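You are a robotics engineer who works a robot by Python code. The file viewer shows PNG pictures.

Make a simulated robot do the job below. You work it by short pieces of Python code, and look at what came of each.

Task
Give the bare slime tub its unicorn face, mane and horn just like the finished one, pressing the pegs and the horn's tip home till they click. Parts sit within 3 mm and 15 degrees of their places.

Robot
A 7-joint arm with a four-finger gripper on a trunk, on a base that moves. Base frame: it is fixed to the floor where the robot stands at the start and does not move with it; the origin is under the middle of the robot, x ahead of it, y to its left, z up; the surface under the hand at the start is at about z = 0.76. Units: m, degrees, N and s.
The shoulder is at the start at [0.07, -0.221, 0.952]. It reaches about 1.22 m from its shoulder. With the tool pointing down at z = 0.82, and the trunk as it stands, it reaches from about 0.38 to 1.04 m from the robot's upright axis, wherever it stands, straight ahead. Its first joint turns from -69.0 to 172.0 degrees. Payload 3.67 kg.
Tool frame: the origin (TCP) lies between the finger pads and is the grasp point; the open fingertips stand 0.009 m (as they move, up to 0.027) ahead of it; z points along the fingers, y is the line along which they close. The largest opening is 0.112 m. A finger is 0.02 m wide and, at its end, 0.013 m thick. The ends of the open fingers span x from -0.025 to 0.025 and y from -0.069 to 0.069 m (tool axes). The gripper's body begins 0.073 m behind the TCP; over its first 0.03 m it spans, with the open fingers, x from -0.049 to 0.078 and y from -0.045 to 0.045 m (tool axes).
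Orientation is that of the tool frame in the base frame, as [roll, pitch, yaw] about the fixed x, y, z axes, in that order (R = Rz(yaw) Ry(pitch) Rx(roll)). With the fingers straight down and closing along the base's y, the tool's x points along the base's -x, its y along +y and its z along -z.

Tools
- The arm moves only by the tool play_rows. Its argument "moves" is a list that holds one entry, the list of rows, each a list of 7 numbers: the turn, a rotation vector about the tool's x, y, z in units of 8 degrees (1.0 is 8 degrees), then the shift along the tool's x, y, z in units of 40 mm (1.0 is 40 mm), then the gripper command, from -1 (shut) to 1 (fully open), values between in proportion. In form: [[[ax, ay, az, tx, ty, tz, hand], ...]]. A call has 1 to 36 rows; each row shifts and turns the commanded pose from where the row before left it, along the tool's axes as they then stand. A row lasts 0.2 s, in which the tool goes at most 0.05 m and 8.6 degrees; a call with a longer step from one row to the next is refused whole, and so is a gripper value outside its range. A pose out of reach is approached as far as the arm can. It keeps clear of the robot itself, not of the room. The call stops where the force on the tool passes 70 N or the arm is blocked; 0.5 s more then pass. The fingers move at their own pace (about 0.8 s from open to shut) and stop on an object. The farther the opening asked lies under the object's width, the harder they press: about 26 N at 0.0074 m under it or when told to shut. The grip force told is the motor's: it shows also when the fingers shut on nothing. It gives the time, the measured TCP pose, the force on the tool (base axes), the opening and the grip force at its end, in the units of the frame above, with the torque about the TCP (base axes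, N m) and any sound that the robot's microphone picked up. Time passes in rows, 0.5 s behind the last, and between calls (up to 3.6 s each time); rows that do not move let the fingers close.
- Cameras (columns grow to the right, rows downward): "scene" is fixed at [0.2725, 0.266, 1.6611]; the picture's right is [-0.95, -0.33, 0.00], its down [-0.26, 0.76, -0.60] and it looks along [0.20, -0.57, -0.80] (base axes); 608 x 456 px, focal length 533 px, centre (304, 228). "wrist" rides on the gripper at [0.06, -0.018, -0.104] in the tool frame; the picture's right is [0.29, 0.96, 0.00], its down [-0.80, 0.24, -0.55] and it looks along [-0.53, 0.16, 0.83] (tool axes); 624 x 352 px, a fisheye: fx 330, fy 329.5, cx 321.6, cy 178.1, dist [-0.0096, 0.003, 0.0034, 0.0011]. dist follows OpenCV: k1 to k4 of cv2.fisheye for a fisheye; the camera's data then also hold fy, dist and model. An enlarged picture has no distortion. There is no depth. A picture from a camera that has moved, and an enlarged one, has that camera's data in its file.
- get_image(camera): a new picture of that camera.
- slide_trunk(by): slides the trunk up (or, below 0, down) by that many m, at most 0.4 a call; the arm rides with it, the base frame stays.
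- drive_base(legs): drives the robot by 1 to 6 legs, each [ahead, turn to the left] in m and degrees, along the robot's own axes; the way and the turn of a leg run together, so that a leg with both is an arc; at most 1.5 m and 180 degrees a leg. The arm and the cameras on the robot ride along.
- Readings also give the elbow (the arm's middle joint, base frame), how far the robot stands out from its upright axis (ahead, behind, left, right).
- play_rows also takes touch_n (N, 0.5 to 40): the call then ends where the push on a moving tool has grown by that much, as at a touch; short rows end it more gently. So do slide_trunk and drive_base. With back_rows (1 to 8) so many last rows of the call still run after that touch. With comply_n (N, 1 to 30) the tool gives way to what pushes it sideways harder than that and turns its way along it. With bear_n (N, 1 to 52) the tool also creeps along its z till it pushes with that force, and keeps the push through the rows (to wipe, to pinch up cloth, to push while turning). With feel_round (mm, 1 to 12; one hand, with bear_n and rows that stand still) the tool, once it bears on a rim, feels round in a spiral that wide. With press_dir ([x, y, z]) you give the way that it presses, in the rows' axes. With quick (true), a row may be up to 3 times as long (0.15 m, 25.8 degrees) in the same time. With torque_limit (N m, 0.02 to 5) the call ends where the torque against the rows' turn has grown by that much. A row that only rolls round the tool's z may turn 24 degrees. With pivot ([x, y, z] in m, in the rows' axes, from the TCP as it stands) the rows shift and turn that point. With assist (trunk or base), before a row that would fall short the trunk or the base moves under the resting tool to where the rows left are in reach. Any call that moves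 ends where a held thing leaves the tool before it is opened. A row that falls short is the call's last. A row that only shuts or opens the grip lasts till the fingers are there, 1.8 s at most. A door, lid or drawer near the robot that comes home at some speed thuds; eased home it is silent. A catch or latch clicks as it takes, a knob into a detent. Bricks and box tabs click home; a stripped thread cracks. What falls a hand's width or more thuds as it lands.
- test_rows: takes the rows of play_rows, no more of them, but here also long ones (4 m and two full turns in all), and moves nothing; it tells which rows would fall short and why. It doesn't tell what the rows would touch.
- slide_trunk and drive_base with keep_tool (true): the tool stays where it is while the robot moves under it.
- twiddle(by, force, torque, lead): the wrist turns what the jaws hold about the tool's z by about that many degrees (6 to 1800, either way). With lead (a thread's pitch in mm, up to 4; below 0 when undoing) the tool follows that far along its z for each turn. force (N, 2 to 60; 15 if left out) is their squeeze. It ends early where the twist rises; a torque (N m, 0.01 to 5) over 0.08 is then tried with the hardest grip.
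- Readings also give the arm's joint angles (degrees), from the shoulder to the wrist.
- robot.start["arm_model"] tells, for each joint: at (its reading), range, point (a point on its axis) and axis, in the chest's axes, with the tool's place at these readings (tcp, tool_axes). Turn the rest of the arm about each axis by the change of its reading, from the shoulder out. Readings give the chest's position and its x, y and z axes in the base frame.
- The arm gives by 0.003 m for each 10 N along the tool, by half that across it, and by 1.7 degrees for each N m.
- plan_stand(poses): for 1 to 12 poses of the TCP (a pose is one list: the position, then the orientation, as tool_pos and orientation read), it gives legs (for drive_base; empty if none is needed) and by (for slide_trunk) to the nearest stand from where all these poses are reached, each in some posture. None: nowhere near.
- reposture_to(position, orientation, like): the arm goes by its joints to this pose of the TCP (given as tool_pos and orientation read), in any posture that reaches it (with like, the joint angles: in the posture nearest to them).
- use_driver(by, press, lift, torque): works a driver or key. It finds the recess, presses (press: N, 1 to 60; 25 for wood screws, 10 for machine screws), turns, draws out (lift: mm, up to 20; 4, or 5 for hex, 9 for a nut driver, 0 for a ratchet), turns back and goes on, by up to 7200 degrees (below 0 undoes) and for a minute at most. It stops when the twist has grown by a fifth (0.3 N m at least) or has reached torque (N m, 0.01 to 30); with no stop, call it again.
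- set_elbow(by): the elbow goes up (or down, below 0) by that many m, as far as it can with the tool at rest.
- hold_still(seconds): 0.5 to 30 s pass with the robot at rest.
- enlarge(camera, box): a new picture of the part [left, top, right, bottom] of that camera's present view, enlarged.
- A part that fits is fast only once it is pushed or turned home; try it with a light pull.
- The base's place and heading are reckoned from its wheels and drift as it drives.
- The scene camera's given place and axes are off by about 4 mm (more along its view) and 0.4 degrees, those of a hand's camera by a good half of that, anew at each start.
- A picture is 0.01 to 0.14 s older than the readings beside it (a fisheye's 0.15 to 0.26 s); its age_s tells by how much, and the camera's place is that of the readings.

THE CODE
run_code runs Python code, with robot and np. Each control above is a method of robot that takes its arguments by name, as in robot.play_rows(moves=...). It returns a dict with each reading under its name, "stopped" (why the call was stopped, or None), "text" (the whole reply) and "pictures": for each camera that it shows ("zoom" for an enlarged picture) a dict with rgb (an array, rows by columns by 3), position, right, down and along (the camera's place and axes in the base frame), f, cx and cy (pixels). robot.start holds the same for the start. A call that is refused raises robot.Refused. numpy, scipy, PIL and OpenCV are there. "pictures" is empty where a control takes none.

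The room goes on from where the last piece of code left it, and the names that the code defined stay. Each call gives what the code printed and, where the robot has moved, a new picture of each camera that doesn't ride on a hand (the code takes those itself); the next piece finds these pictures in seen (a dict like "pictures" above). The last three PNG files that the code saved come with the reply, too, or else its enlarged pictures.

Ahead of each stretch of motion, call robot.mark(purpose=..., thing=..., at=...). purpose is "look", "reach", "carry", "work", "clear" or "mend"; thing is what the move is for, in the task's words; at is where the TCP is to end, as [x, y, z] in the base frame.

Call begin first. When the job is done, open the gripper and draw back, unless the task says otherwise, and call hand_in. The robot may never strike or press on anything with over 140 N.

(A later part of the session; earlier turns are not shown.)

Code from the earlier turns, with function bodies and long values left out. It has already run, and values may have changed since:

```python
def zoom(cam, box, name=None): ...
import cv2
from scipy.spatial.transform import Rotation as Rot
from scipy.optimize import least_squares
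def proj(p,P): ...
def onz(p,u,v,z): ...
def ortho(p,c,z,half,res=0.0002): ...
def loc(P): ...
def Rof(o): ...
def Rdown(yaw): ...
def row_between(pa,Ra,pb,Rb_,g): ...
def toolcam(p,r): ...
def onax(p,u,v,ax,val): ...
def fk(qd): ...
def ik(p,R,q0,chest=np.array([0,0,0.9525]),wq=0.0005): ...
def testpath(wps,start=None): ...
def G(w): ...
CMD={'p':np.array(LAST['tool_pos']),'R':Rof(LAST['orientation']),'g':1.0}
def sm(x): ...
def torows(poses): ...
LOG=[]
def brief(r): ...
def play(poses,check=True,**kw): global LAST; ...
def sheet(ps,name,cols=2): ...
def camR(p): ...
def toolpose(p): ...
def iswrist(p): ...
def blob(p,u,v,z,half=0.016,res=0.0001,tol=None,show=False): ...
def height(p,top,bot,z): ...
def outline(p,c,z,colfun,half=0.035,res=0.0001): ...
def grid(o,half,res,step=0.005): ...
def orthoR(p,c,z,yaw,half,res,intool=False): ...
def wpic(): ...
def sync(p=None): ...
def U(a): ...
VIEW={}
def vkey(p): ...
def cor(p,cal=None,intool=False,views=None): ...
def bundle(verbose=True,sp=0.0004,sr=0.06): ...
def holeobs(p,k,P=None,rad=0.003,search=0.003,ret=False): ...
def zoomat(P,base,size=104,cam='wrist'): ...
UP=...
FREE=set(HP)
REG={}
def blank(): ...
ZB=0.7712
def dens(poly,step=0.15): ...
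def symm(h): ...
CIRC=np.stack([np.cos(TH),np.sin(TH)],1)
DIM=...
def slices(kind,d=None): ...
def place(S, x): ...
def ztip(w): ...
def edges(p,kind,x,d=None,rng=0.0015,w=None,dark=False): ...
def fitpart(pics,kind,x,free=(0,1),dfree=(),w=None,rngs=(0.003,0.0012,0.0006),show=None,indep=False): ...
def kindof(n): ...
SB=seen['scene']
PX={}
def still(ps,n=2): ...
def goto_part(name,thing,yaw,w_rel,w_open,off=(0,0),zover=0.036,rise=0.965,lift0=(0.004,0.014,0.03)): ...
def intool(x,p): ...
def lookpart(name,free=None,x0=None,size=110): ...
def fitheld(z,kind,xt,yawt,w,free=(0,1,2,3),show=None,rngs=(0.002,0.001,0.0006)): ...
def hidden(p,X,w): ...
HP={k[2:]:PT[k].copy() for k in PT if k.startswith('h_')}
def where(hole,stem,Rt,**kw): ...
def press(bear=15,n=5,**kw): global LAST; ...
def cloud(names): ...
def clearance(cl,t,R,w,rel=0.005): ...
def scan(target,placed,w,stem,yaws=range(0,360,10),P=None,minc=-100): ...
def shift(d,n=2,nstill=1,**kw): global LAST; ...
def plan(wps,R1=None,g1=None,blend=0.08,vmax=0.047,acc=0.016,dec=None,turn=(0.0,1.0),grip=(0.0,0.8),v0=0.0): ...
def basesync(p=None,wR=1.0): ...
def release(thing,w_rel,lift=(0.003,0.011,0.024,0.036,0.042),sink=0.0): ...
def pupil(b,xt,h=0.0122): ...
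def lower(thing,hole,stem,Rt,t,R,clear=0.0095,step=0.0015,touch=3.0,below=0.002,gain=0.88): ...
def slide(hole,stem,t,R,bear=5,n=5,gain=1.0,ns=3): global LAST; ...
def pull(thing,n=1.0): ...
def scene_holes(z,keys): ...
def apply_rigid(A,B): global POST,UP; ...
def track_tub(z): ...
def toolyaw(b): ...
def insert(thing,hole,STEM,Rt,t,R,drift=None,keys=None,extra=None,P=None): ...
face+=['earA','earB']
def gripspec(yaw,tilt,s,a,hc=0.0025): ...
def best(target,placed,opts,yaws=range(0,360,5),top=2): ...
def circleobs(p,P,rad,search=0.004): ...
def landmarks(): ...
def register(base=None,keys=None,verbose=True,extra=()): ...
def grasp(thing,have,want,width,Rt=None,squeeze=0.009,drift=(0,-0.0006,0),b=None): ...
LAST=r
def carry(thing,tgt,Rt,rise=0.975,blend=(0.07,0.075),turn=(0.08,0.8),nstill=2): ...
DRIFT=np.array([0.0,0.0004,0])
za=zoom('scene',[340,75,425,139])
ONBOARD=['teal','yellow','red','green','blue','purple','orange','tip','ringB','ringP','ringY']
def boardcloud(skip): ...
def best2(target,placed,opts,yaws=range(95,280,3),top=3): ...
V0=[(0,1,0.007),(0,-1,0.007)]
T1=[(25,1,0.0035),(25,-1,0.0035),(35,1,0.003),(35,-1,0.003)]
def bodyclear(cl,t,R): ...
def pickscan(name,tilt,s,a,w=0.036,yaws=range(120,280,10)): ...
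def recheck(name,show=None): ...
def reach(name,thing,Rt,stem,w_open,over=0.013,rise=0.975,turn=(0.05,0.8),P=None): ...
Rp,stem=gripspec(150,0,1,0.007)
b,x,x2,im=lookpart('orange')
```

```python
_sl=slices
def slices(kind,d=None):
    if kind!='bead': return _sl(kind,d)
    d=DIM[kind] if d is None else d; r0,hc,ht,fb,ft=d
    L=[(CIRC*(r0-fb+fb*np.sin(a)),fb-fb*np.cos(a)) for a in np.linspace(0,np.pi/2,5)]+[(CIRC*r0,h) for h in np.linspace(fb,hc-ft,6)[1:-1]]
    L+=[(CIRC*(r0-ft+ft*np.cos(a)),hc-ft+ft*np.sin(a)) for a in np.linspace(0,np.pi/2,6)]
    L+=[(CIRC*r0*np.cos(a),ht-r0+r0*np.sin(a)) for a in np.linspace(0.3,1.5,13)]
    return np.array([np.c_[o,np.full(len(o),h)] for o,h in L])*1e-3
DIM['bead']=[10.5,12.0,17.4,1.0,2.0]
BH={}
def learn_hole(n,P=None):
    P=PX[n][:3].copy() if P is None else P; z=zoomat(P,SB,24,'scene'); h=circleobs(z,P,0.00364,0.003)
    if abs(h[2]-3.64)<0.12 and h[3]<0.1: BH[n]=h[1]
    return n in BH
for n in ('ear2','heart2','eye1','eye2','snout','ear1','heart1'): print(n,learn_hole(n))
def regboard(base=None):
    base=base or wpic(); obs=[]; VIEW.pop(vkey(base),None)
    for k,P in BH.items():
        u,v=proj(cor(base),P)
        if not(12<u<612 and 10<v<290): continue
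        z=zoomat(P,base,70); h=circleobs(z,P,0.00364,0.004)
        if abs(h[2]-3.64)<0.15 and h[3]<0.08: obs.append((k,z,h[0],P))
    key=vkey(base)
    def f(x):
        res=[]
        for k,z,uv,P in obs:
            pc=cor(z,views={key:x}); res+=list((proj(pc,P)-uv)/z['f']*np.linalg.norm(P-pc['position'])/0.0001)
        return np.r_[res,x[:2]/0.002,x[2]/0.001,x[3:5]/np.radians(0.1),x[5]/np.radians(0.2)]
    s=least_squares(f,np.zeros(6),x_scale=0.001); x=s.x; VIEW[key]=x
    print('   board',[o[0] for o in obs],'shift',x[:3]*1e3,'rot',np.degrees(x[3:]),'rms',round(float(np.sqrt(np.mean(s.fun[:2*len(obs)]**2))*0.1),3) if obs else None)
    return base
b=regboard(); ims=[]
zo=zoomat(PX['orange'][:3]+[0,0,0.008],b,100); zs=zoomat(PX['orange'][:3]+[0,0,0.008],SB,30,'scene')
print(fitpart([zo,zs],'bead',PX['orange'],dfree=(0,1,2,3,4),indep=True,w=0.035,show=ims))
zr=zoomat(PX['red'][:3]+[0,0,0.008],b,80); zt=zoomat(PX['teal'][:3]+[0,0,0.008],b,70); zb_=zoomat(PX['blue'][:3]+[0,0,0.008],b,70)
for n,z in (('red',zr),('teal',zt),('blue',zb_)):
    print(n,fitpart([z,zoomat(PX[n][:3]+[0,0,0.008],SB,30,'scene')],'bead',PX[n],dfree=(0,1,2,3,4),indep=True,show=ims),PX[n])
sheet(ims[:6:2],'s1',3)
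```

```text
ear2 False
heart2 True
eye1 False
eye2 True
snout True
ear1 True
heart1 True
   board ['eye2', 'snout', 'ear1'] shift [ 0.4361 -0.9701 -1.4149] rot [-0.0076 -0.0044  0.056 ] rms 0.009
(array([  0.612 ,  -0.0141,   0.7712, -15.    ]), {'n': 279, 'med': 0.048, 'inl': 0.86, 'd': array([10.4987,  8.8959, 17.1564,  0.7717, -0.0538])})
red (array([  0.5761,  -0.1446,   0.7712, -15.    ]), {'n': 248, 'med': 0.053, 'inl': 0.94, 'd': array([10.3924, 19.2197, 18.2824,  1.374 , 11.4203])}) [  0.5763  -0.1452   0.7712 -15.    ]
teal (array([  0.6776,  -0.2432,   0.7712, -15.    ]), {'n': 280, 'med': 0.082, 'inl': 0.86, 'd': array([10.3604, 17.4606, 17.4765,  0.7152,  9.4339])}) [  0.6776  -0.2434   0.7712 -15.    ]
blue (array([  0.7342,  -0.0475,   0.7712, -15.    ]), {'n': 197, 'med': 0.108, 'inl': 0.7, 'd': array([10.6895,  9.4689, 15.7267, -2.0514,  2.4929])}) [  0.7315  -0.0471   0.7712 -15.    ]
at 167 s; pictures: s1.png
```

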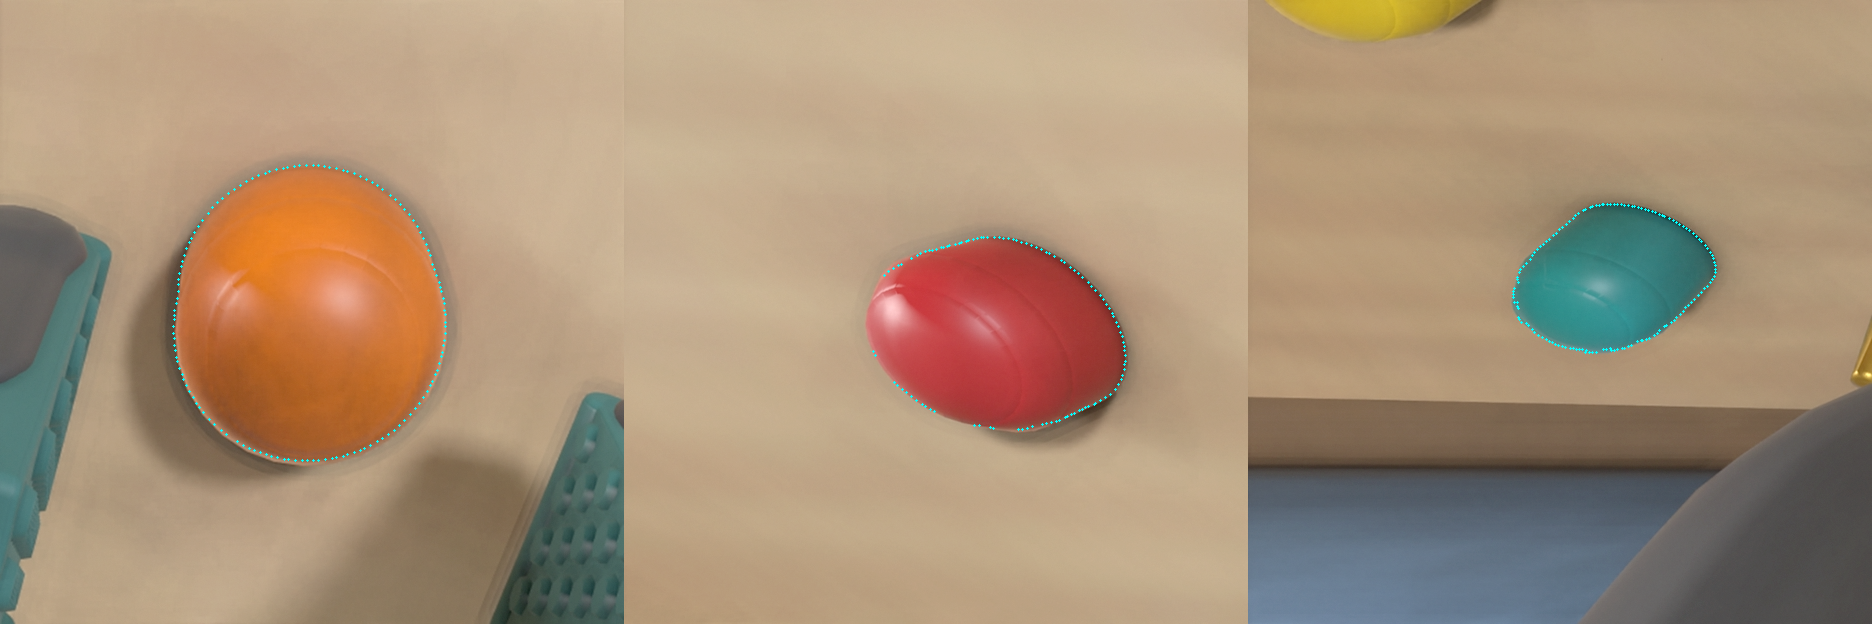

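```python
DIM['bead']=[10.48,11.5,17.5,0.9,3.0]
def lookbead(name,size=100):
    b=regboard(); z=zoomat(PX[name][:3]+[0,0,0.008],b,size); ims=[]
    x,info=fitpart([z],kindof(name),PX[name],w=LAST['opening'],rngs=(0.003,0.0012,0.0006),show=ims)
    have=intool(x,b); print('  ',name,((x-PX[name])*1e3)[:2],info['n'],info['med'],info['inl'],'in tool',have*1e3)
    return b,have,ims[0]
b,have,im=lookbead('orange')
r=grasp('orange mane bead',have,stem,0.0208,Rt=Rp,drift=(0,0,0))
def heldbead(stem,kind='bead',free=(0,1),show=None,size=100,base=None):
    """the held part's base centre in the tool frame (it stands upright in the base frame)"""
    b=base or wpic(); t,R=toolpose(b); dv=VIEW.get(vkey(b))
    if dv is not None: t=t+dv[:3]; R=Rot.from_rotvec(dv[3:]).as_matrix()@R
    P=t+R@np.array(stem); z=zoomat(P+[0,0,0.008],b,size)
    x,info=fitpart([z],kind,np.r_[P,0],free=free,w=LAST['opening'],rngs=(0.003,0.0012,0.0006),show=show)
    xt=R.T@(x[:3]-t); print('   held',xt*1e3,info['n'],info['med'],info['inl']); return xt
b2=regboard(); ims=[]
print('board says',intool(PX['orange'],b2)*1e3)
heldbead(intool(PX['orange'],b2),show=ims,base=b2); heldbead(stem,free=(0,1,2),base=b2)
sheet([b2,ims[0]],'s1')
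```

```text
board ['eye2', 'snout', 'ear1'] shift [ 0.4369 -0.9704 -1.4154] rot [-0.0075 -0.0045  0.0563] rms 0.009
   orange [-0.2523  0.1786] 140 0.044 0.78 in tool [20.1927 -1.6619 46.4781]
time=169.5 | tool_pos=[0.6254, -0.0238, 0.7994] | orientation=[179.7, 0.0, 149.9] | ft_force=[-0.7, 0.0, -0.6] | torque=[0.01, -0.04, -0.02] | opening=0.0206 | grip_force=25.1 | joint angles=[134.2, -6.5, 19.2, 115.3, -26.4, -21.2, 72.9]
   >> mean force: [0.32, 0.03, -0.01]
   >> joints allow a turn about the tool's z of: [70.0, -280.0]
   err mm [-1.2688 -1.2793 -2.0863] deg [ 0.2597 -0.1502 -0.1   ] chest [0.0014, -0.0003, 1.1219]
   board ['eye2', 'snout'] shift [ 0.5316 -0.6003 -1.3566] rot [ 0.0005 -0.005  -0.0676] rms 0.01
board says [17.0261  0.5394 28.2352]
   held [16.9774 -0.1827 28.2326] 84 0.16 0.64
   held [17.7576 -0.6429 25.5102] 88 0.06 0.86
at 170 s; pictures: scene, s1.png
```

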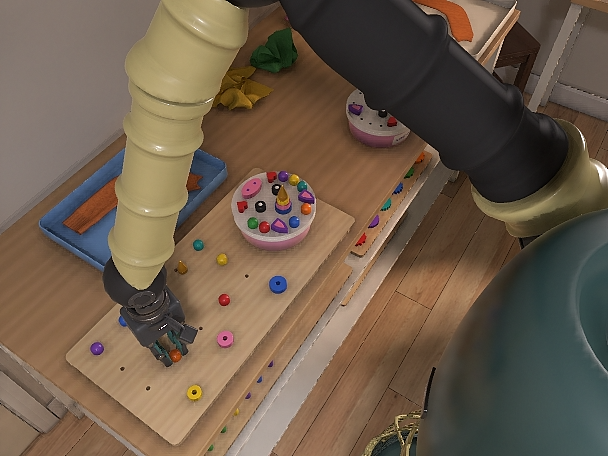

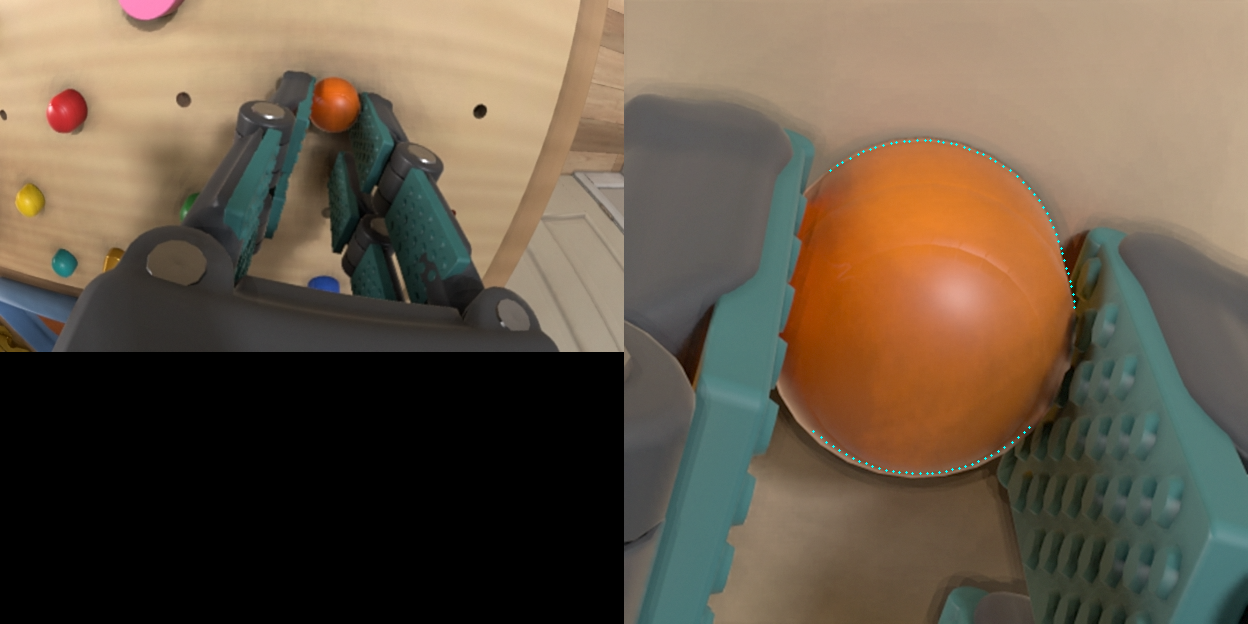

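```python
STEM=np.array([0.0170,-0.0001,0.0282]); Rt=Rdown(116.5)
print(clearance(cloud(face),HP['orange']-Rt@STEM,Rt,0.0206))
tgt=HP['orange']+[0,0,0.0068+0.014]-Rt@STEM
r=carry('orange mane bead',tgt,Rt); ONBOARD.remove('orange')
t,R=where(HP['orange'],STEM,Rt); ims=[]
heldbead(STEM,show=ims,base=REG['base'])
sheet([REG['base'],ims[0]],'s1')
```

```text
(np.float64(9.1), 'earA')
time=175.7 | tool_pos=[0.4936, -0.7243, 0.8746] | orientation=[-179.8, -0.2, 116.4] | ft_force=[-0.3, -0.3, 0.1] | torque=[0.01, -0.01, 0.02] | opening=0.0206 | grip_force=24.3 | joint angles=[154.7, 35.2, -39.0, 106.5, -15.0, -32.8, 26.2]
   >> mean force: [-0.26, -0.08, -0.14]
   >> joints allow a turn about the tool's z of: [210.0, -220.0]
   err mm [-1.4565  1.0249  0.9939] deg [ 0.09    0.2681 -0.0997] chest [0.0008, -0.0012, 1.1214]
   reg ['green', 'red', 'pupB'] shift [-0.5534 -0.0685 -1.4203] rot [ 0.0114  0.0027 -0.0917] rms 0.017
   OFF [-0.9292  0.2029 20.9436] [ 0.0468  0.2879 -0.1871]
   held [16.8629 -0.1891 28.2   ] 84 0.065 0.86
at 176 s; pictures: scene, s1.png
```

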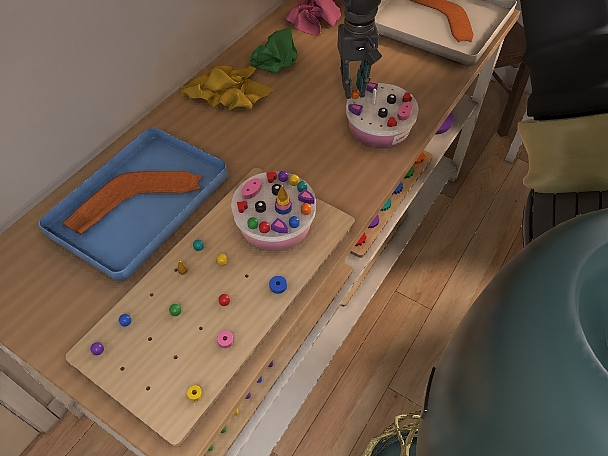

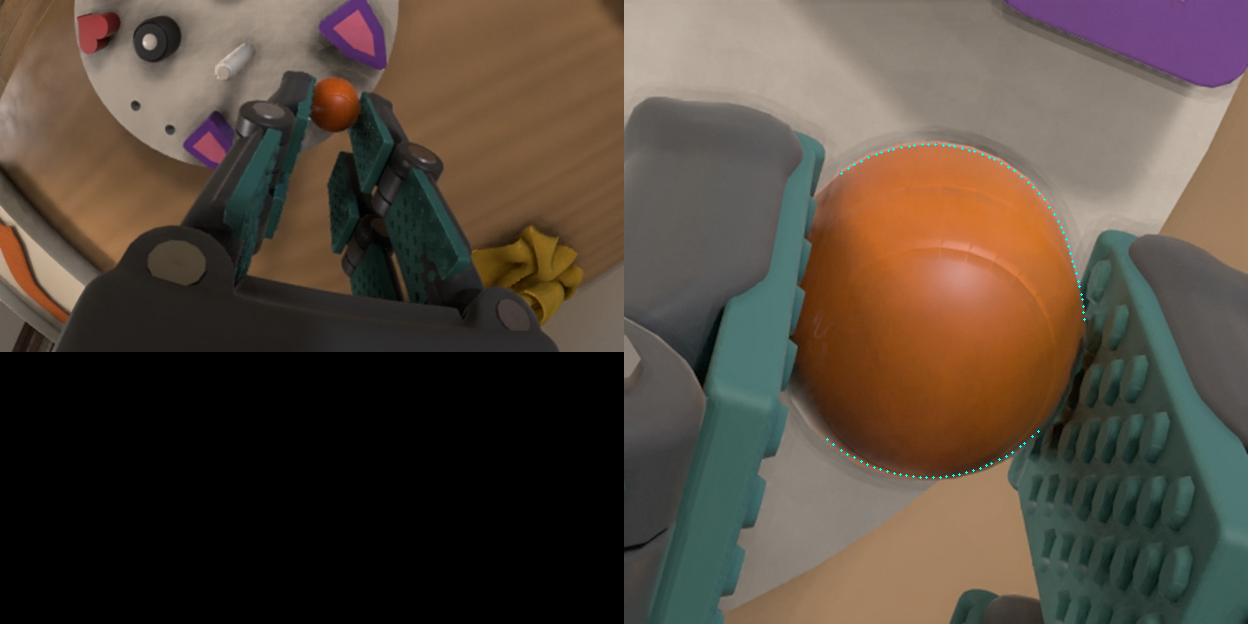

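```python
def inlayobs(z,P):
    pc=cor(z); res=0.0001; half=0.02
    o=cv2.GaussianBlur(ortho(pc,P,P[2],half,res).astype(np.float32),(0,0),1.2); n=o.shape[0]
    q=(o[...,0]-o[...,2])/(o[...,0]+o[...,2]+5)      # pink is red of blue, purple is blue of red
    c=np.median(q[n//2-15:n//2+15,n//2-15:n//2+15]); lo_=np.percentile(q,4); m=(q>(c+lo_)/2).astype(np.uint8)
    _,lab=cv2.connectedComponents(m); 
    if lab[n//2,n//2]==0: return None
    m=lab==lab[n//2,n//2]; Y,X=np.nonzero(m)
    Q=np.array([P[0]+(X.mean()-n/2)*res,P[1]-(Y.mean()-n/2)*res,P[2]])
    return tuple(proj(pc,Q)),Q,m.sum()*0.01
HIN=0.0122
for e in ('earA','earB'):
    P=HP[e]+0.00097*U(UP)+[0,0,HIN]
    for base,cam,size in ((REG['base'],'wrist',110),(SB,'scene',30)):
        h=inlayobs(zoomat(P,base,size,cam),P); print(e,cam,None if h is None else (((h[1]-P)*1e3).round(2),h[2]))
_reg=register
def register(base=None,keys=None,verbose=True):
    base=base or wpic(); VIEW.pop(vkey(base),None); ex=[]
    for e in ('earA','earB'):
        P=HP[e]+0.00097*U(UP)+[0,0,HIN]; u,v=proj(cor(base),P)
        if not(20<u<604 and 15<v<290): continue
        z=zoomat(P,base,110); h=inlayobs(z,P)
        if h and abs(h[2]/AIN-1)<0.045 and np.linalg.norm(h[1]-P)<0.005: ex.append((e+'in',z,h[0],P))
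    return _reg(base,keys,verbose,ex)
blank()
```

```text
earA wrist (array([ 0.48, -0.03,  0.  ]), np.float64(194.33))
earA scene (array([ 0.08, -0.08,  0.  ]), np.float64(203.54))
earB wrist (array([-2.03, -3.31,  0.  ]), np.float64(969.1))
earB scene (array([2.57, 0.68, 0.  ]), np.float64(257.5))
at 176 s; pictures: b.png
```

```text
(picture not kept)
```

```python
AIN=195.0
t,R=where(HP['orange'],STEM,Rt)
for k,z,uv,P in REG['obs']: print(k,((onz(cor(z),*uv,P[2])-P)*1e3).round(2))
def insert(thing,hole,STEM,Rt,t,R,bias=(0,0,0),P=None,bear=4.5):
    P=HP[hole] if P is None else P; STEM=np.array(STEM)
    home,r=lower(thing,P+bias,STEM,Rt,t+DRIFT,R,gain=1.0)
    t,R=where(P,STEM,Rt)
    if 'snap' in r['text']: return True,t,R
    e=t+R@STEM-P; kw={'press_dir':list(map(float,R.T@[0,0,-1.0]))} if R[2,2]>-0.99 else {}
    if e[2]<0.0045: r=press(6,n=4,**kw)
    elif e[2]<0.0086 and np.linalg.norm(e[:2])<0.0045: r=slide(P,STEM,t,R,bear=bear,n=6,ns=2,**kw)
    else: print('unexpected touch'); return False,t,R
    t,R=where(P,STEM,Rt)
    if 'snap' not in r['text'] and (t+R@STEM-P)[2]<0.004:
        r=press(6,n=3,**kw); t,R=where(P,STEM,Rt)
    return 'snap' in r['text'],t,R
def slide(hole,stem,t,R,bear=5,n=5,gain=1.0,ns=3,**kw):
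    global LAST
    g=CMD['g']; e=(hole-(t+R@np.array(stem)))*gain; e[2]=0; d=list(map(float,R.T@e/0.04/ns))
    r=robot.play_rows(moves=[[[0,0,0,*d,g]]*ns+[[0,0,0,0,0,0,g]]*n],bear_n=bear,**kw); LAST=r; LOG.append(r); brief(r); return r
STEM=np.array([0.0169,-0.0001,0.0282])
ok,t,R=insert('orange mane bead','orange',STEM,Rt,t,R); ims=[]
heldbead(STEM,show=ims,base=REG['base'])
print(ok); sheet([zoom('scene',[340,75,400,120]),ims[0]],'s1')
```

```text
reg ['earAin', 'green', 'red', 'pupB'] shift [-0.7993  0.0542 -1.8402] rot [-0.0916 -0.0026  0.091 ] rms 0.045
   OFF [-1.2209  0.25   20.4957] [-0.0566  0.2825 -0.0047]
earAin [ 0.04 -0.01  0.  ]
green [0.04 0.01 0.  ]
red [-0.    0.04  0.  ]
pupB [-0.06 -0.03  0.  ]
time=178.8 | tool_pos=[0.4958, -0.7253, 0.8532] | orientation=[179.8, -0.1, 116.3] | ft_force=[0.0, 1.2, -0.4] | torque=[-0.02, 0.07, -0.02] | opening=0.0206 | grip_force=24.8 | joint angles=[153.3, 36.8, -38.1, 106.2, -15.7, -31.1, 26.7]
   >> joints allow a turn about the tool's z of: [210.0, -220.0]
   >> heard: snap
   >> stopped in row 12: the force on the tool changed by as much as was asked; the commanded pose now lies on the row's line, as far along as the tool got
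   err mm [ 0.7881 -0.0646  2.1439] deg [ 0.1785 -0.1347 -0.2002] chest [0.0008, -0.0011, 1.1216]
   reg ['earAin', 'green', 'red', 'pupB'] shift [-1.375   0.815  -1.6807] rot [-0.1158  0.001   0.1139] rms 0.052
   OFF [ 0.0115  0.0268 -0.0933] [0.0958 0.0432 0.0446]
   held [16.9387 -0.1278 28.2001] 84 0.043 0.89
True
at 179 s; pictures: scene, s1.png
```

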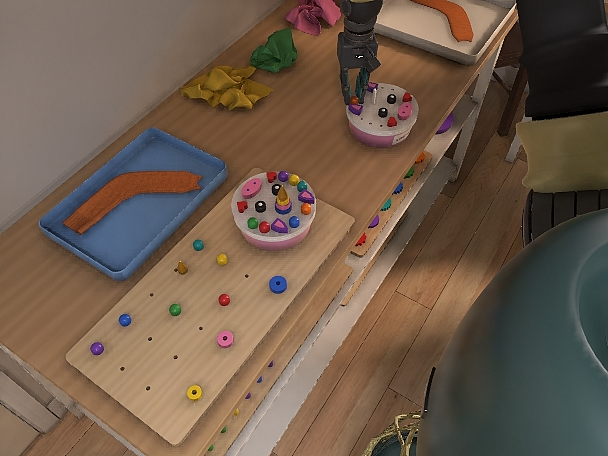

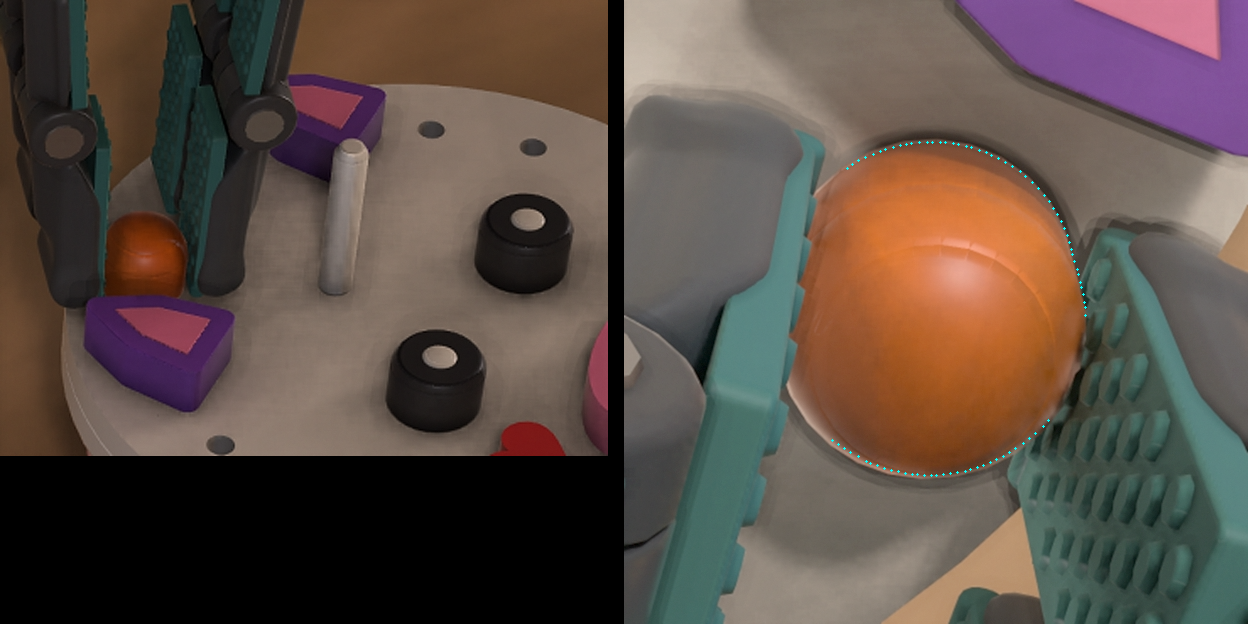

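```python
def pull(thing,n=1.0):
    robot.mark(purpose='work',thing=thing,at=list(np.array(LAST['tool_pos'])+[0,0,0.0003]))
    f=LAST['ft_force'][2]
    for i in range(2):
        d=max((f+n)*0.00034,0.0001)
        r=shift([0,0,d],n=1,nstill=2); f=r['mean force'][2]
        if 'pop' in r['text']: return False
        if f<-0.3: break
    return True
ok=pull('orange mane bead'); assert ok
FREE.discard('orange'); PLACED=face+['orange']
r=release('orange mane bead',0.0255,sink=0.0002)
za=zoom('scene',[340,75,425,139]); track_tub(za)
for n in ('ear2','eye1','orange'): print(n,learn_hole(n))
for n in ONBOARD: recheck(n)
pickscan('teal',0,-1,0.007,yaws=range(80,280,15)); pickscan('purple',0,1,0.007,yaws=range(150,280,15)); pickscan('red',0,-1,0.007,yaws=range(150,280,15)); pickscan('green',0,-1,0.007,yaws=range(150,280,15))
sheet([za],'s1',1)
```

```text
time=179.5 | tool_pos=[0.4958, -0.7254, 0.8532] | orientation=[179.9, -0.1, 116.3] | ft_force=[1.1, -0.4, -0.6] | torque=[-0.08, 0.14, -0.02] | opening=0.0206 | grip_force=24.9 | joint angles=[153.2, 36.7, -38.1, 106.2, -15.7, -31.1, 26.8]
   >> mean force: [0.46, -0.36, -0.17]
   >> joints allow a turn about the tool's z of: [210.0, -220.0]
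time=180.2 | tool_pos=[0.4958, -0.7253, 0.8533] | orientation=[179.8, -0.1, 116.3] | ft_force=[-0.5, 0.2, -3.2] | torque=[-0.06, 0.08, -0.02] | opening=0.0206 | grip_force=24.9 | joint angles=[153.3, 36.7, -38.2, 106.3, -15.7, -31.1, 26.7]
   >> mean force: [0.7, -0.41, -1.76]
   >> joints allow a turn about the tool's z of: [210.0, -220.0]
time=182.5 | tool_pos=[0.4931, -0.7233, 0.8951] | orientation=[179.8, -0.1, 116.3] | ft_force=[-0.1, -0.7, -0.5] | torque=[0.0, -0.01, -0.01] | opening=0.0256 | grip_force=0.1 | joint angles=[156.8, 34.3, -39.6, 106.7, -15.0, -34.5, 26.1]
   >> joints allow a turn about the tool's z of: [210.0, -220.0]
   err mm [-2.9792  2.3741 -0.7843] deg [ 0.0085 -0.1105 -0.0702] chest [0.0007, -0.0011, 1.1216]
   seen ['blue', 'green', 'purple', 'red', 'teal', 'yellow']
   tub moved [-0.1049 -0.2127  0.    ] -0.13 resid 0.14811326624761256 UP -8.368969350387404
ear2 True
eye1 True
orange True
   recheck teal [-0.16  0.19] 0.094 0.8
   recheck yellow [-0.2   0.27] 0.035 0.96
   recheck red [-0.16  0.25] 0.059 0.99
   recheck green [-0.23  0.2 ] 0.06 0.93
   recheck blue [-0.24  0.2 ] 0.068 0.94
   recheck purple [-0.26  0.14] 0.099 0.9
   recheck tip [0.01 0.01] 0.086 0.9
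   recheck ringB [0.03 0.01] 0.009 0.96
   recheck ringP [0.02 0.01] 0.031 0.99
   recheck ringY [-0.01  0.01] 0.047 0.99
teal 80:12.6(tip)/21.8 95:10.7(tip)/21.5 110:4.3(tip)/19.2 125:-1.0(yellow)/17.5 140:2.6(yellow)/17.6 155:8.9(yellow)/17.6 170:11.6(yellow)/11.9 185:4.3(yellow)/14.3 200:-1.4(yellow)/19.5 215:5.7(yellow)/19.5 230:14.2(yellow)/19.5 245:19.0(yellow)/17.6 260:19.6(yellow)/11.9 275:19.6(yellow)/14.3
purple 150:23.9(blue)/37.4 165:25.9(blue)/38.3 180:25.1(blue)/37.7 195:27.8(blue)/40.4 210:33.7(blue)/46.9 225:41.3(blue)/54.2 240:48.0(blue)/59.2 255:52.7(blue)/61.0 270:47.8(blue)/59.1
red 150:13.3(ringP)/41.1 165:17.0(ringP)/40.8 180:27.1(ringP)/42.2 195:33.7(ringP)/44.4 210:34.9(ringP)/32.0 225:34.6(ringP)/19.6 240:35.4(yellow)/19.5 255:28.5(yellow)/19.7 270:29.4(yellow)/19.6
green 150:39.3(red)/45.1 165:30.2(red)/40.2 180:28.1(red)/43.0 195:34.0(red)/44.1 210:40.2(red)/42.6 225:35.9(red)/35.7 240:29.2(red)/27.5 255:26.9(tip)/31.3 270:32.6(tip)/40.2
at 183 s; pictures: scene, s1.png
```

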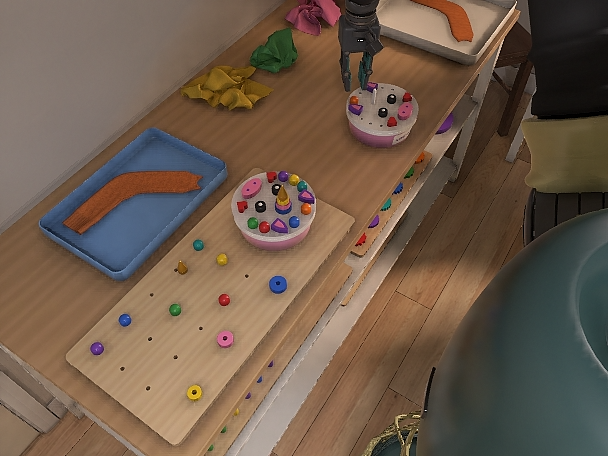

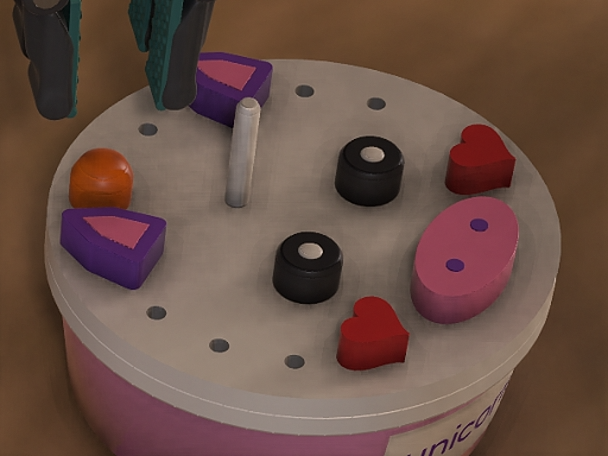

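```python
for n in ONBOARD:
    if kindof(n)=='bead': PX[n]=PX[n]+[-0.0002,0.0002,0,0]
def fetch(name,thing,yaw,tilt,s,a,hc=0.0032,w=0.036,over=0.013):
    Rp,stem=gripspec(yaw,tilt,s,a,hc); xx,info=recheck(name)
    cl=boardcloud(name); t=PX[name][:3]-Rp@stem; print('   room',clearance(cl,t,Rp,w,rel=0),bodyclear(cl,t,Rp))
    reach(name,thing,Rp,stem,w,over=over)
    b,have,im=lookbead(name)
    return Rp,stem,b,have,im
Rp,stem,b,have,im=fetch('red','red mane bead',192,0,-1,0.007)
sheet([b,im],'s1')
```

```text
recheck red [0.03 0.06] 0.063 0.98
   room (np.float64(32.8), 'ringP') (44.6, 'ringP')
time=187.3 | tool_pos=[0.5602, -0.1515, 0.8135] | orientation=[-179.7, 0.2, -168.0] | ft_force=[0.4, 0.4, 0.5] | torque=[-0.01, 0.0, 0.01] | opening=0.036 | grip_force=0.0 | joint angles=[140.0, -2.0, 8.5, 128.5, -20.6, -12.2, 15.9]
   >> mean force: [-0.05, 0.11, 0.08]
   >> joints allow a turn about the tool's z of: [130.0, -240.0]
   err mm [ 1.745  -2.7276 -0.9   ] deg [-0.2519 -0.258  -0.0005] chest [-0.0003, -0.0002, 1.1219]
   board ['ear1'] shift [-0.136   0.444  -0.0352] rot [ 0.0012  0.0002 -0.0016] rms 0.001
   red [0.1331 0.4547] 139 0.104 0.82 in tool [-16.1631   2.0897  42.7815]
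at 187 s; pictures: scene, s1.png
```

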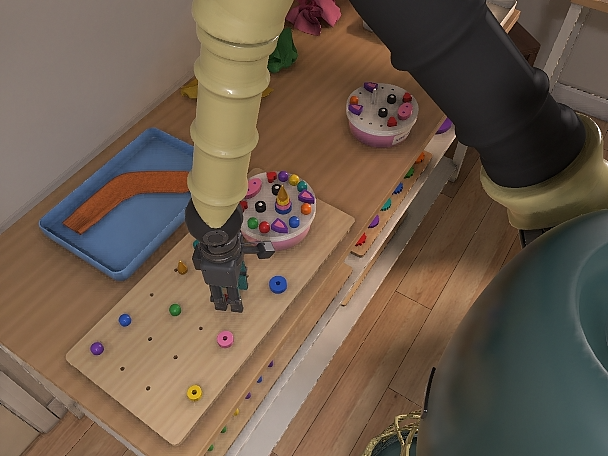

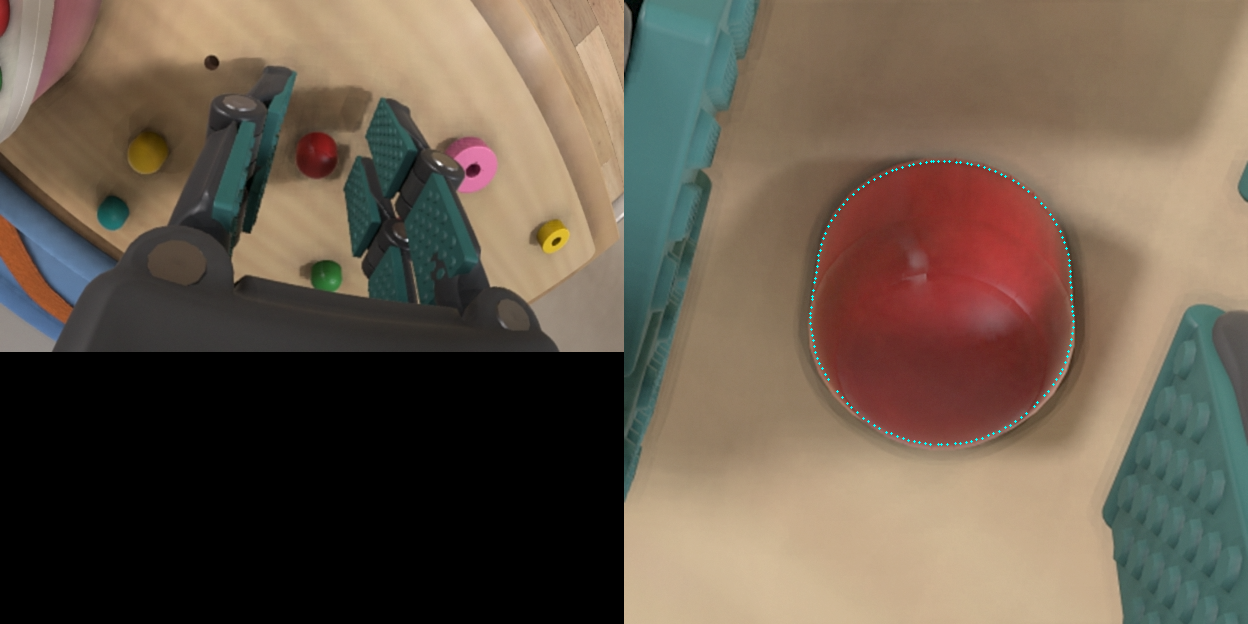

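```python
def regboard(base=None,skip=()):
    base=base or wpic(); obs=[]; key=vkey(base); VIEW[key]=np.array([0,0,-0.001,0,0,0.])
    for k,P in BH.items():
        u,v=proj(cor(base),P)
        if not(12<u<612 and 10<v<290): continue
        z=zoomat(P,base,70); h=circleobs(z,P,0.00364,0.004)
        if abs(h[2]-3.64)<0.15 and h[3]<0.08: obs.append((k,z,h[0],P,0.0001))
    for k in ONBOARD:
        if k in skip: continue
        mid=np.array([0,0,{'bead':0.0075,'tip':0.011}.get(kindof(k),0.0053)]); P=PX[k][:3]+mid; u,v=proj(cor(base),P)
        if not(20<u<604 and 15<v<280): continue
        z=zoomat(P,base,100)
        try: x,info=fitpart([z],kindof(k),PX[k],w=LAST['opening'],rngs=(0.003,0.0012,0.0006))
        except Exception: continue
        if info['n']>95 and info['inl']>0.75 and np.linalg.norm((x-PX[k])[:2])<0.004: obs.append((k+'*',z,proj(cor(z),x[:3]+mid),P,0.00022))
    def f(x):
        res=[]
        for k,z,uv,P,sg in obs:
            pc=cor(z,views={key:x}); res+=list((proj(pc,P)-uv)/z['f']*np.linalg.norm(P-pc['position'])/sg)
        return np.r_[res,x[:2]/0.002,(x[2]+0.001)/0.0008,x[3:5]/np.radians(0.1),x[5]/np.radians(0.2)]
    s=least_squares(f,np.zeros(6),x_scale=0.001); x=s.x; VIEW[key]=x
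    print('   board',[o[0] for o in obs],'shift',x[:3]*1e3,'rot',np.degrees(x[3:]),'chi',round(float(np.sqrt(np.mean(s.fun[:2*len(obs)]**2))),2) if obs else None)
    return base
b,have,im=lookbead('red')
def gripbead(name,thing,have,stem,Rp,width=0.0208):
    r=grasp(thing,have,stem,width,Rt=Rp,drift=(0,0,0)); ONBOARD.remove(name)
    b2=regboard(); ims=[]; sb=intool(PX[name],b2); print('   board says',sb*1e3)
    xt=heldbead(sb,kind=kindof(name),show=ims,base=b2,size=110 if width<0.025 else 150)
    return xt,b2,ims[0]
STEM,b2,im=gripbead('red','red mane bead',have,stem,Rp)
sheet([b2,im],'s1')
```

```text
numpy/_core/fromnumeric.py:3860: RuntimeWarning: Mean of empty slice.
  return _methods._mean(a, axis=axis, dtype=dtype,
numpy/_core/_methods.py:144: RuntimeWarning: invalid value encountered in divide
  ret = ret.dtype.type(ret / rcount)
numpy/_core/_methods.py:144: RuntimeWarning: invalid value encountered in scalar divide
  ret = ret.dtype.type(ret / rcount)
   board ['ear1', 'red*', 'green*'] shift [ 0.2146  0.2051 -0.9796] rot [ 0.011  -0.0123 -0.0128] chi 0.16
   red [0.0335 0.0486] 140 0.077 0.85 in tool [-15.6794   2.012   41.8406]
time=189.9 | tool_pos=[0.5584, -0.149, 0.8029] | orientation=[-180.0, 0.1, -168.0] | ft_force=[0.0, -0.1, 0.2] | torque=[-0.02, -0.01, 0.01] | opening=0.0207 | grip_force=25.2 | joint angles=[138.7, -2.3, 8.4, 128.5, -20.5, -10.9, 15.9]
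   >> mean force: [0.16, -0.04, 0.52]
   >> joints allow a turn about the tool's z of: [140.0, -240.0]
   err mm [0.4683 0.5039 0.7707] deg [ 0.0208 -0.0978 -0.    ] chest [-0.0003, -0.0002, 1.1219]
   board ['ear1', 'yellow*'] shift [ 1.2618  0.6404 -0.4955] rot [-0.0104 -0.0145 -0.0111] chi 0.18
   board says [-17.9114  -0.143   30.3754]
   held [-17.7376  -0.2731  30.3753] 78 0.073 0.87
at 190 s; pictures: scene, s1.png
```

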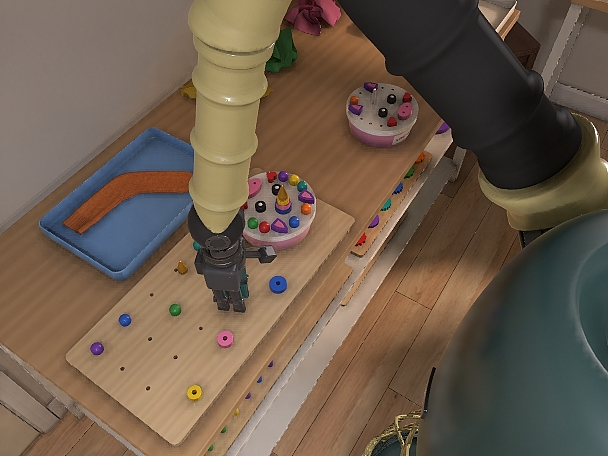

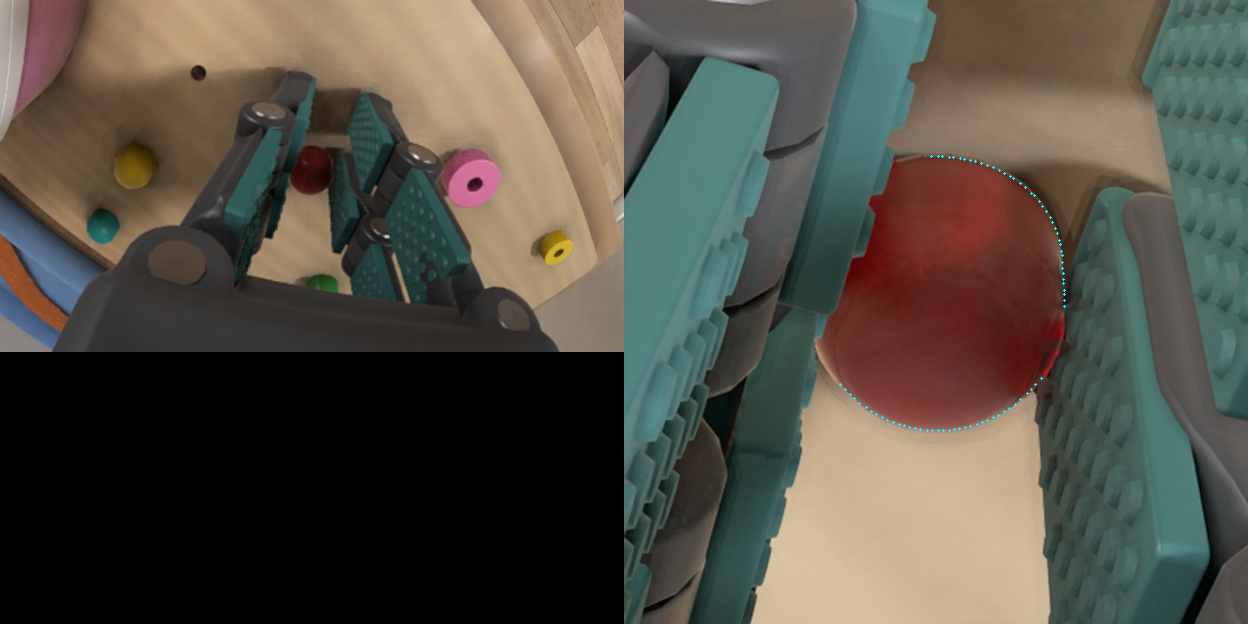

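```python
import warnings; warnings.filterwarnings('ignore')
def register(base=None,keys=None,verbose=True):
    base=base or wpic(); key=vkey(base); VIEW[key]=np.array([0,0,-0.001,0,0,0.]); obs=[]
    def inview(P,m=12):
        u,v=proj(cor(base),P); return m<u<624-m and m*0.7<v<296
    for e in ('earA','earB'):
        P=HP[e]+0.00097*U(UP)+[0,0,HIN]
        if not inview(P,20): continue
        z=zoomat(P,base,110); h=inlayobs(z,P)
        if h and abs(h[2]/AIN-1)<0.045 and np.linalg.norm(h[1]-P)<0.005: obs.append((e+'in',z,h[0],P,0.00015))
    for k in sorted(FREE):
        if not inview(HP[k],8): continue
        z=zoomat(HP[k],base,70); h=holeobs(z,k,search=0.004)
        if h and abs(h[2]-3.25)<0.2 and h[3]<0.07: obs.append((k,z,h[0],HP[k],0.00008))
    for k,(P,rad) in landmarks().items():
        if not inview(P): continue
        z=zoomat(P,base,70); h=circleobs(z,P,rad,0.0045)
        if abs(h[2]-rad*1e3)<0.15 and h[3]<0.075: obs.append((k,z,h[0],P,0.0001))
    if len(obs)<5:
      for k in PLACED:
        if kindof(k) not in('bead','heart'): continue
        mid=np.array([0,0,0.007]); x0=np.r_[HP[k]-(0.0005*U(UP) if kindof(k)=='heart' else 0),UP]; P=x0[:3]+mid
        if not inview(P,22): continue
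        z=zoomat(P,base,100)
        try: x,info=fitpart([z],kindof(k),x0,w=LAST['opening'],rngs=(0.003,0.0012,0.0006))
        except Exception: continue
        if info['n']>100 and info['inl']>0.75 and np.linalg.norm((x-x0)[:2])<0.004: obs.append((k+'*',z,proj(cor(z),x[:3]+mid),P,0.00025))
    t,R=toolpose(base)
    def f(x):
        res=[]
        for k,z,uv,P,sg in obs:
            pc=cor(z,views={key:x}); res+=list((proj(pc,P)-uv)/z['f']*np.linalg.norm(P-pc['position'])/sg)
        return np.r_[res,x[:2]/0.002,(x[2]+0.001)/0.0008,x[3:5]/np.radians(0.1),x[5]/np.radians(0.25)]
    s=least_squares(f,np.zeros(6),x_scale=0.001); s=least_squares(f,s.x,x_scale=0.001,loss='soft_l1',f_scale=2); x=s.x
    VIEW[key]=x
    if verbose: print('   reg',[o[0] for o in obs],'shift',x[:3]*1e3,'rot',np.degrees(x[3:]),'chi',round(float(np.sqrt(np.mean(s.fun[:2*len(obs)]**2))),2) if obs else None)
    REG['obs']=obs; REG['base']=base
    return t+x[:3],Rot.from_rotvec(x[3:]).as_matrix()@R
def bestyaw(name,STEM,y0,tilt=0,s=1,span=8):
    cl=cloud(PLACED); o=[]
    for y in np.arange(y0-span,y0+span+0.1,1):
        R,_=gripspec(y,tilt,s,0.007); o.append((float(clearance(cl,HP[name]-R@STEM,R,0.0206)[0]),float(y)))
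    c,y=max(o); print('   place yaw',y,'clearance',c); return gripspec(y,tilt,s,0.007)[0]
STEM=np.array([-0.0178,-0.0001,0.0303]); Rt=bestyaw('red',STEM,209)
tgt=HP['red']+[0,0,0.0068+0.016]-Rt@STEM
r=carry('red mane bead',tgt,Rt)
t,R=where(HP['red'],STEM,Rt); ims=[]
heldbead(STEM,show=ims,base=REG['base'])
sheet([REG['base'],ims[0]],'s1')
```

```text
place yaw 208.0 clearance 9.9
time=196.0 | tool_pos=[0.4188, -0.7957, 0.8784] | orientation=[179.9, 0.1, -152.1] | ft_force=[0.0, 0.1, -0.2] | torque=[0.01, 0.01, 0.03] | opening=0.0207 | grip_force=24.7 | joint angles=[156.1, 36.1, -50.1, 104.4, -3.7, -33.3, -83.5]
   >> mean force: [0.07, 0.01, -0.22]
   >> joints allow a turn about the tool's z of: [310.0, -110.0]
   err mm [-1.6674 -0.6414  0.6939] deg [ 0.1352 -0.0415 -0.0999] chest [0.0003, 0.0001, 1.1221]
   reg ['blue', 'green', 'purple', 'nosA', 'nosB'] shift [-1.0619 -0.1152 -0.7607] rot [ 0.0516 -0.0123 -0.0729] chi 0.43
   OFF [-1.5654 -0.6843 22.3279] [ 0.0328 -0.0464 -0.1205]
   held [-17.7607  -0.4065  30.2999] 75 0.077 0.81
at 196 s; pictures: scene, s1.png
```

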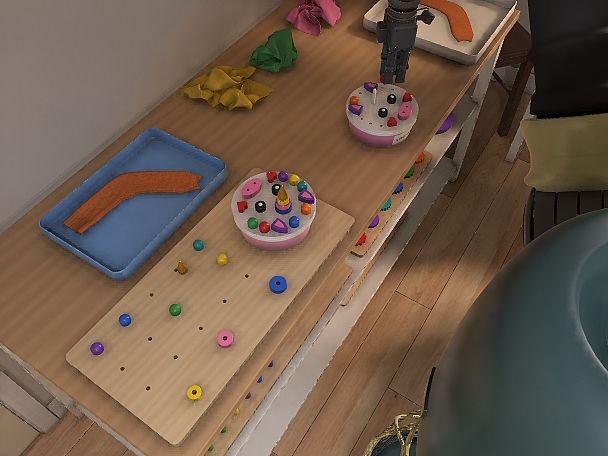

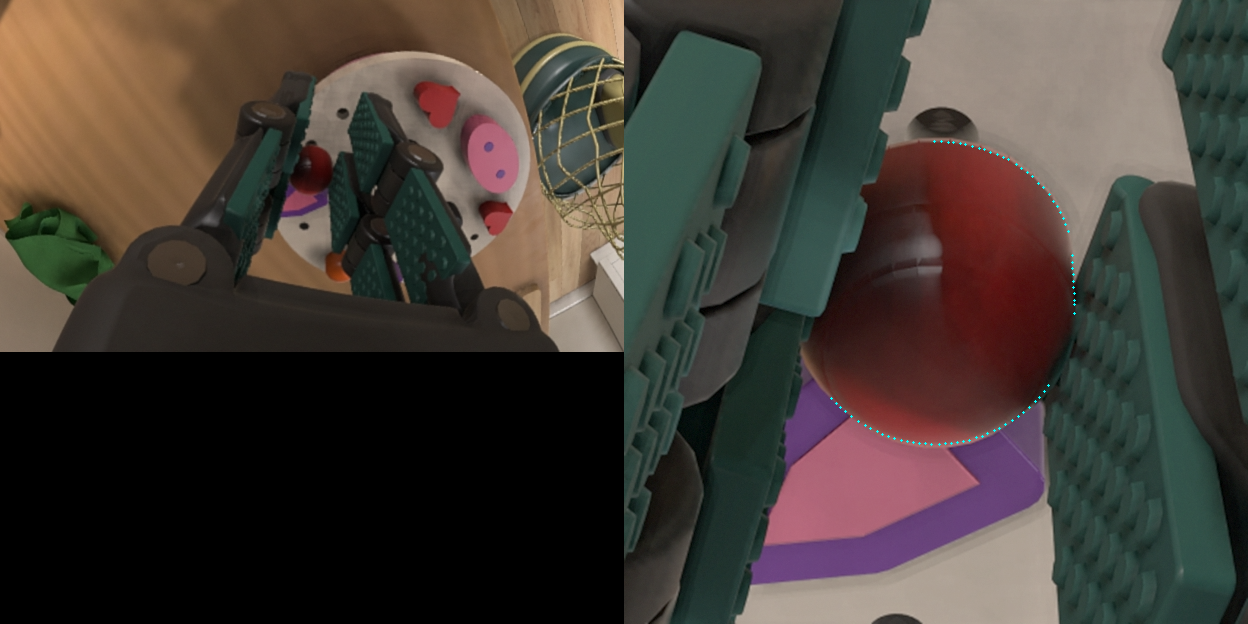

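```python
STEM=np.array([-0.0178,-0.0002,0.0303]); DRIFT=np.array([0.0002,0.0003,0])
away=(HP['red']-HP['earB']); away/=np.linalg.norm(away)
ok,t,R=insert('red mane bead','red',STEM,Rt,t,R,bias=0.0003*away); ims=[]
heldbead(STEM,show=ims,base=REG['base'])
print(ok); sheet([zoom('scene',[355,70,415,115]),ims[0]],'s1')
```

```text
time=198.5 | tool_pos=[0.4198, -0.795, 0.8602] | orientation=[179.9, 0.0, -152.1] | ft_force=[-0.4, -1.1, -0.3] | torque=[-0.01, -0.02, -0.05] | opening=0.0207 | grip_force=25.1 | joint angles=[154.7, 37.2, -49.2, 104.4, -3.9, -31.7, -83.2]
   >> joints allow a turn about the tool's z of: [310.0, -110.0]
   >> stopped in row 10: the force on the tool changed by as much as was asked; the commanded pose now lies on the row's line, as far along as the tool got
   err mm [-0.3652  0.128   7.0439] deg [ 0.0883  0.0469 -0.1   ] chest [0.0002, 0.0, 1.1221]
   reg ['earBin', 'blue', 'purple', 'nosA', 'nosB'] shift [-0.7676  0.155  -1.2171] rot [ 0.0928 -0.0536 -0.1646] chi 0.52
   OFF [-0.3347  0.3277  3.9704] [-0.0415  0.0166 -0.2095]
time=199.5 | tool_pos=[0.4212, -0.7937, 0.8567] | orientation=[-180.0, 0.2, -152.2] | ft_force=[0.3, -2.4, 3.5] | torque=[0.01, -0.07, -0.07] | opening=0.0207 | grip_force=24.8 | joint angles=[154.6, 37.5, -49.1, 104.4, -3.9, -31.3, -83.2]
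   >> mean force: [0.04, -2.52, 1.76]
   >> joints allow a turn about the tool's z of: [310.0, -110.0]
   >> heard: snap
   reg ['earBin', 'blue', 'purple', 'nosA', 'nosB'] shift [-0.1827 -1.2916 -1.0273] rot [ 0.191  -0.0346 -0.3675] chi 0.57
   OFF [-0.3441 -0.1198  0.7679] [ 0.0035 -0.1028 -0.4814]
   held [-17.8634  -0.2564  30.3001] 75 0.119 0.76
True
at 200 s; pictures: scene, s1.png
```

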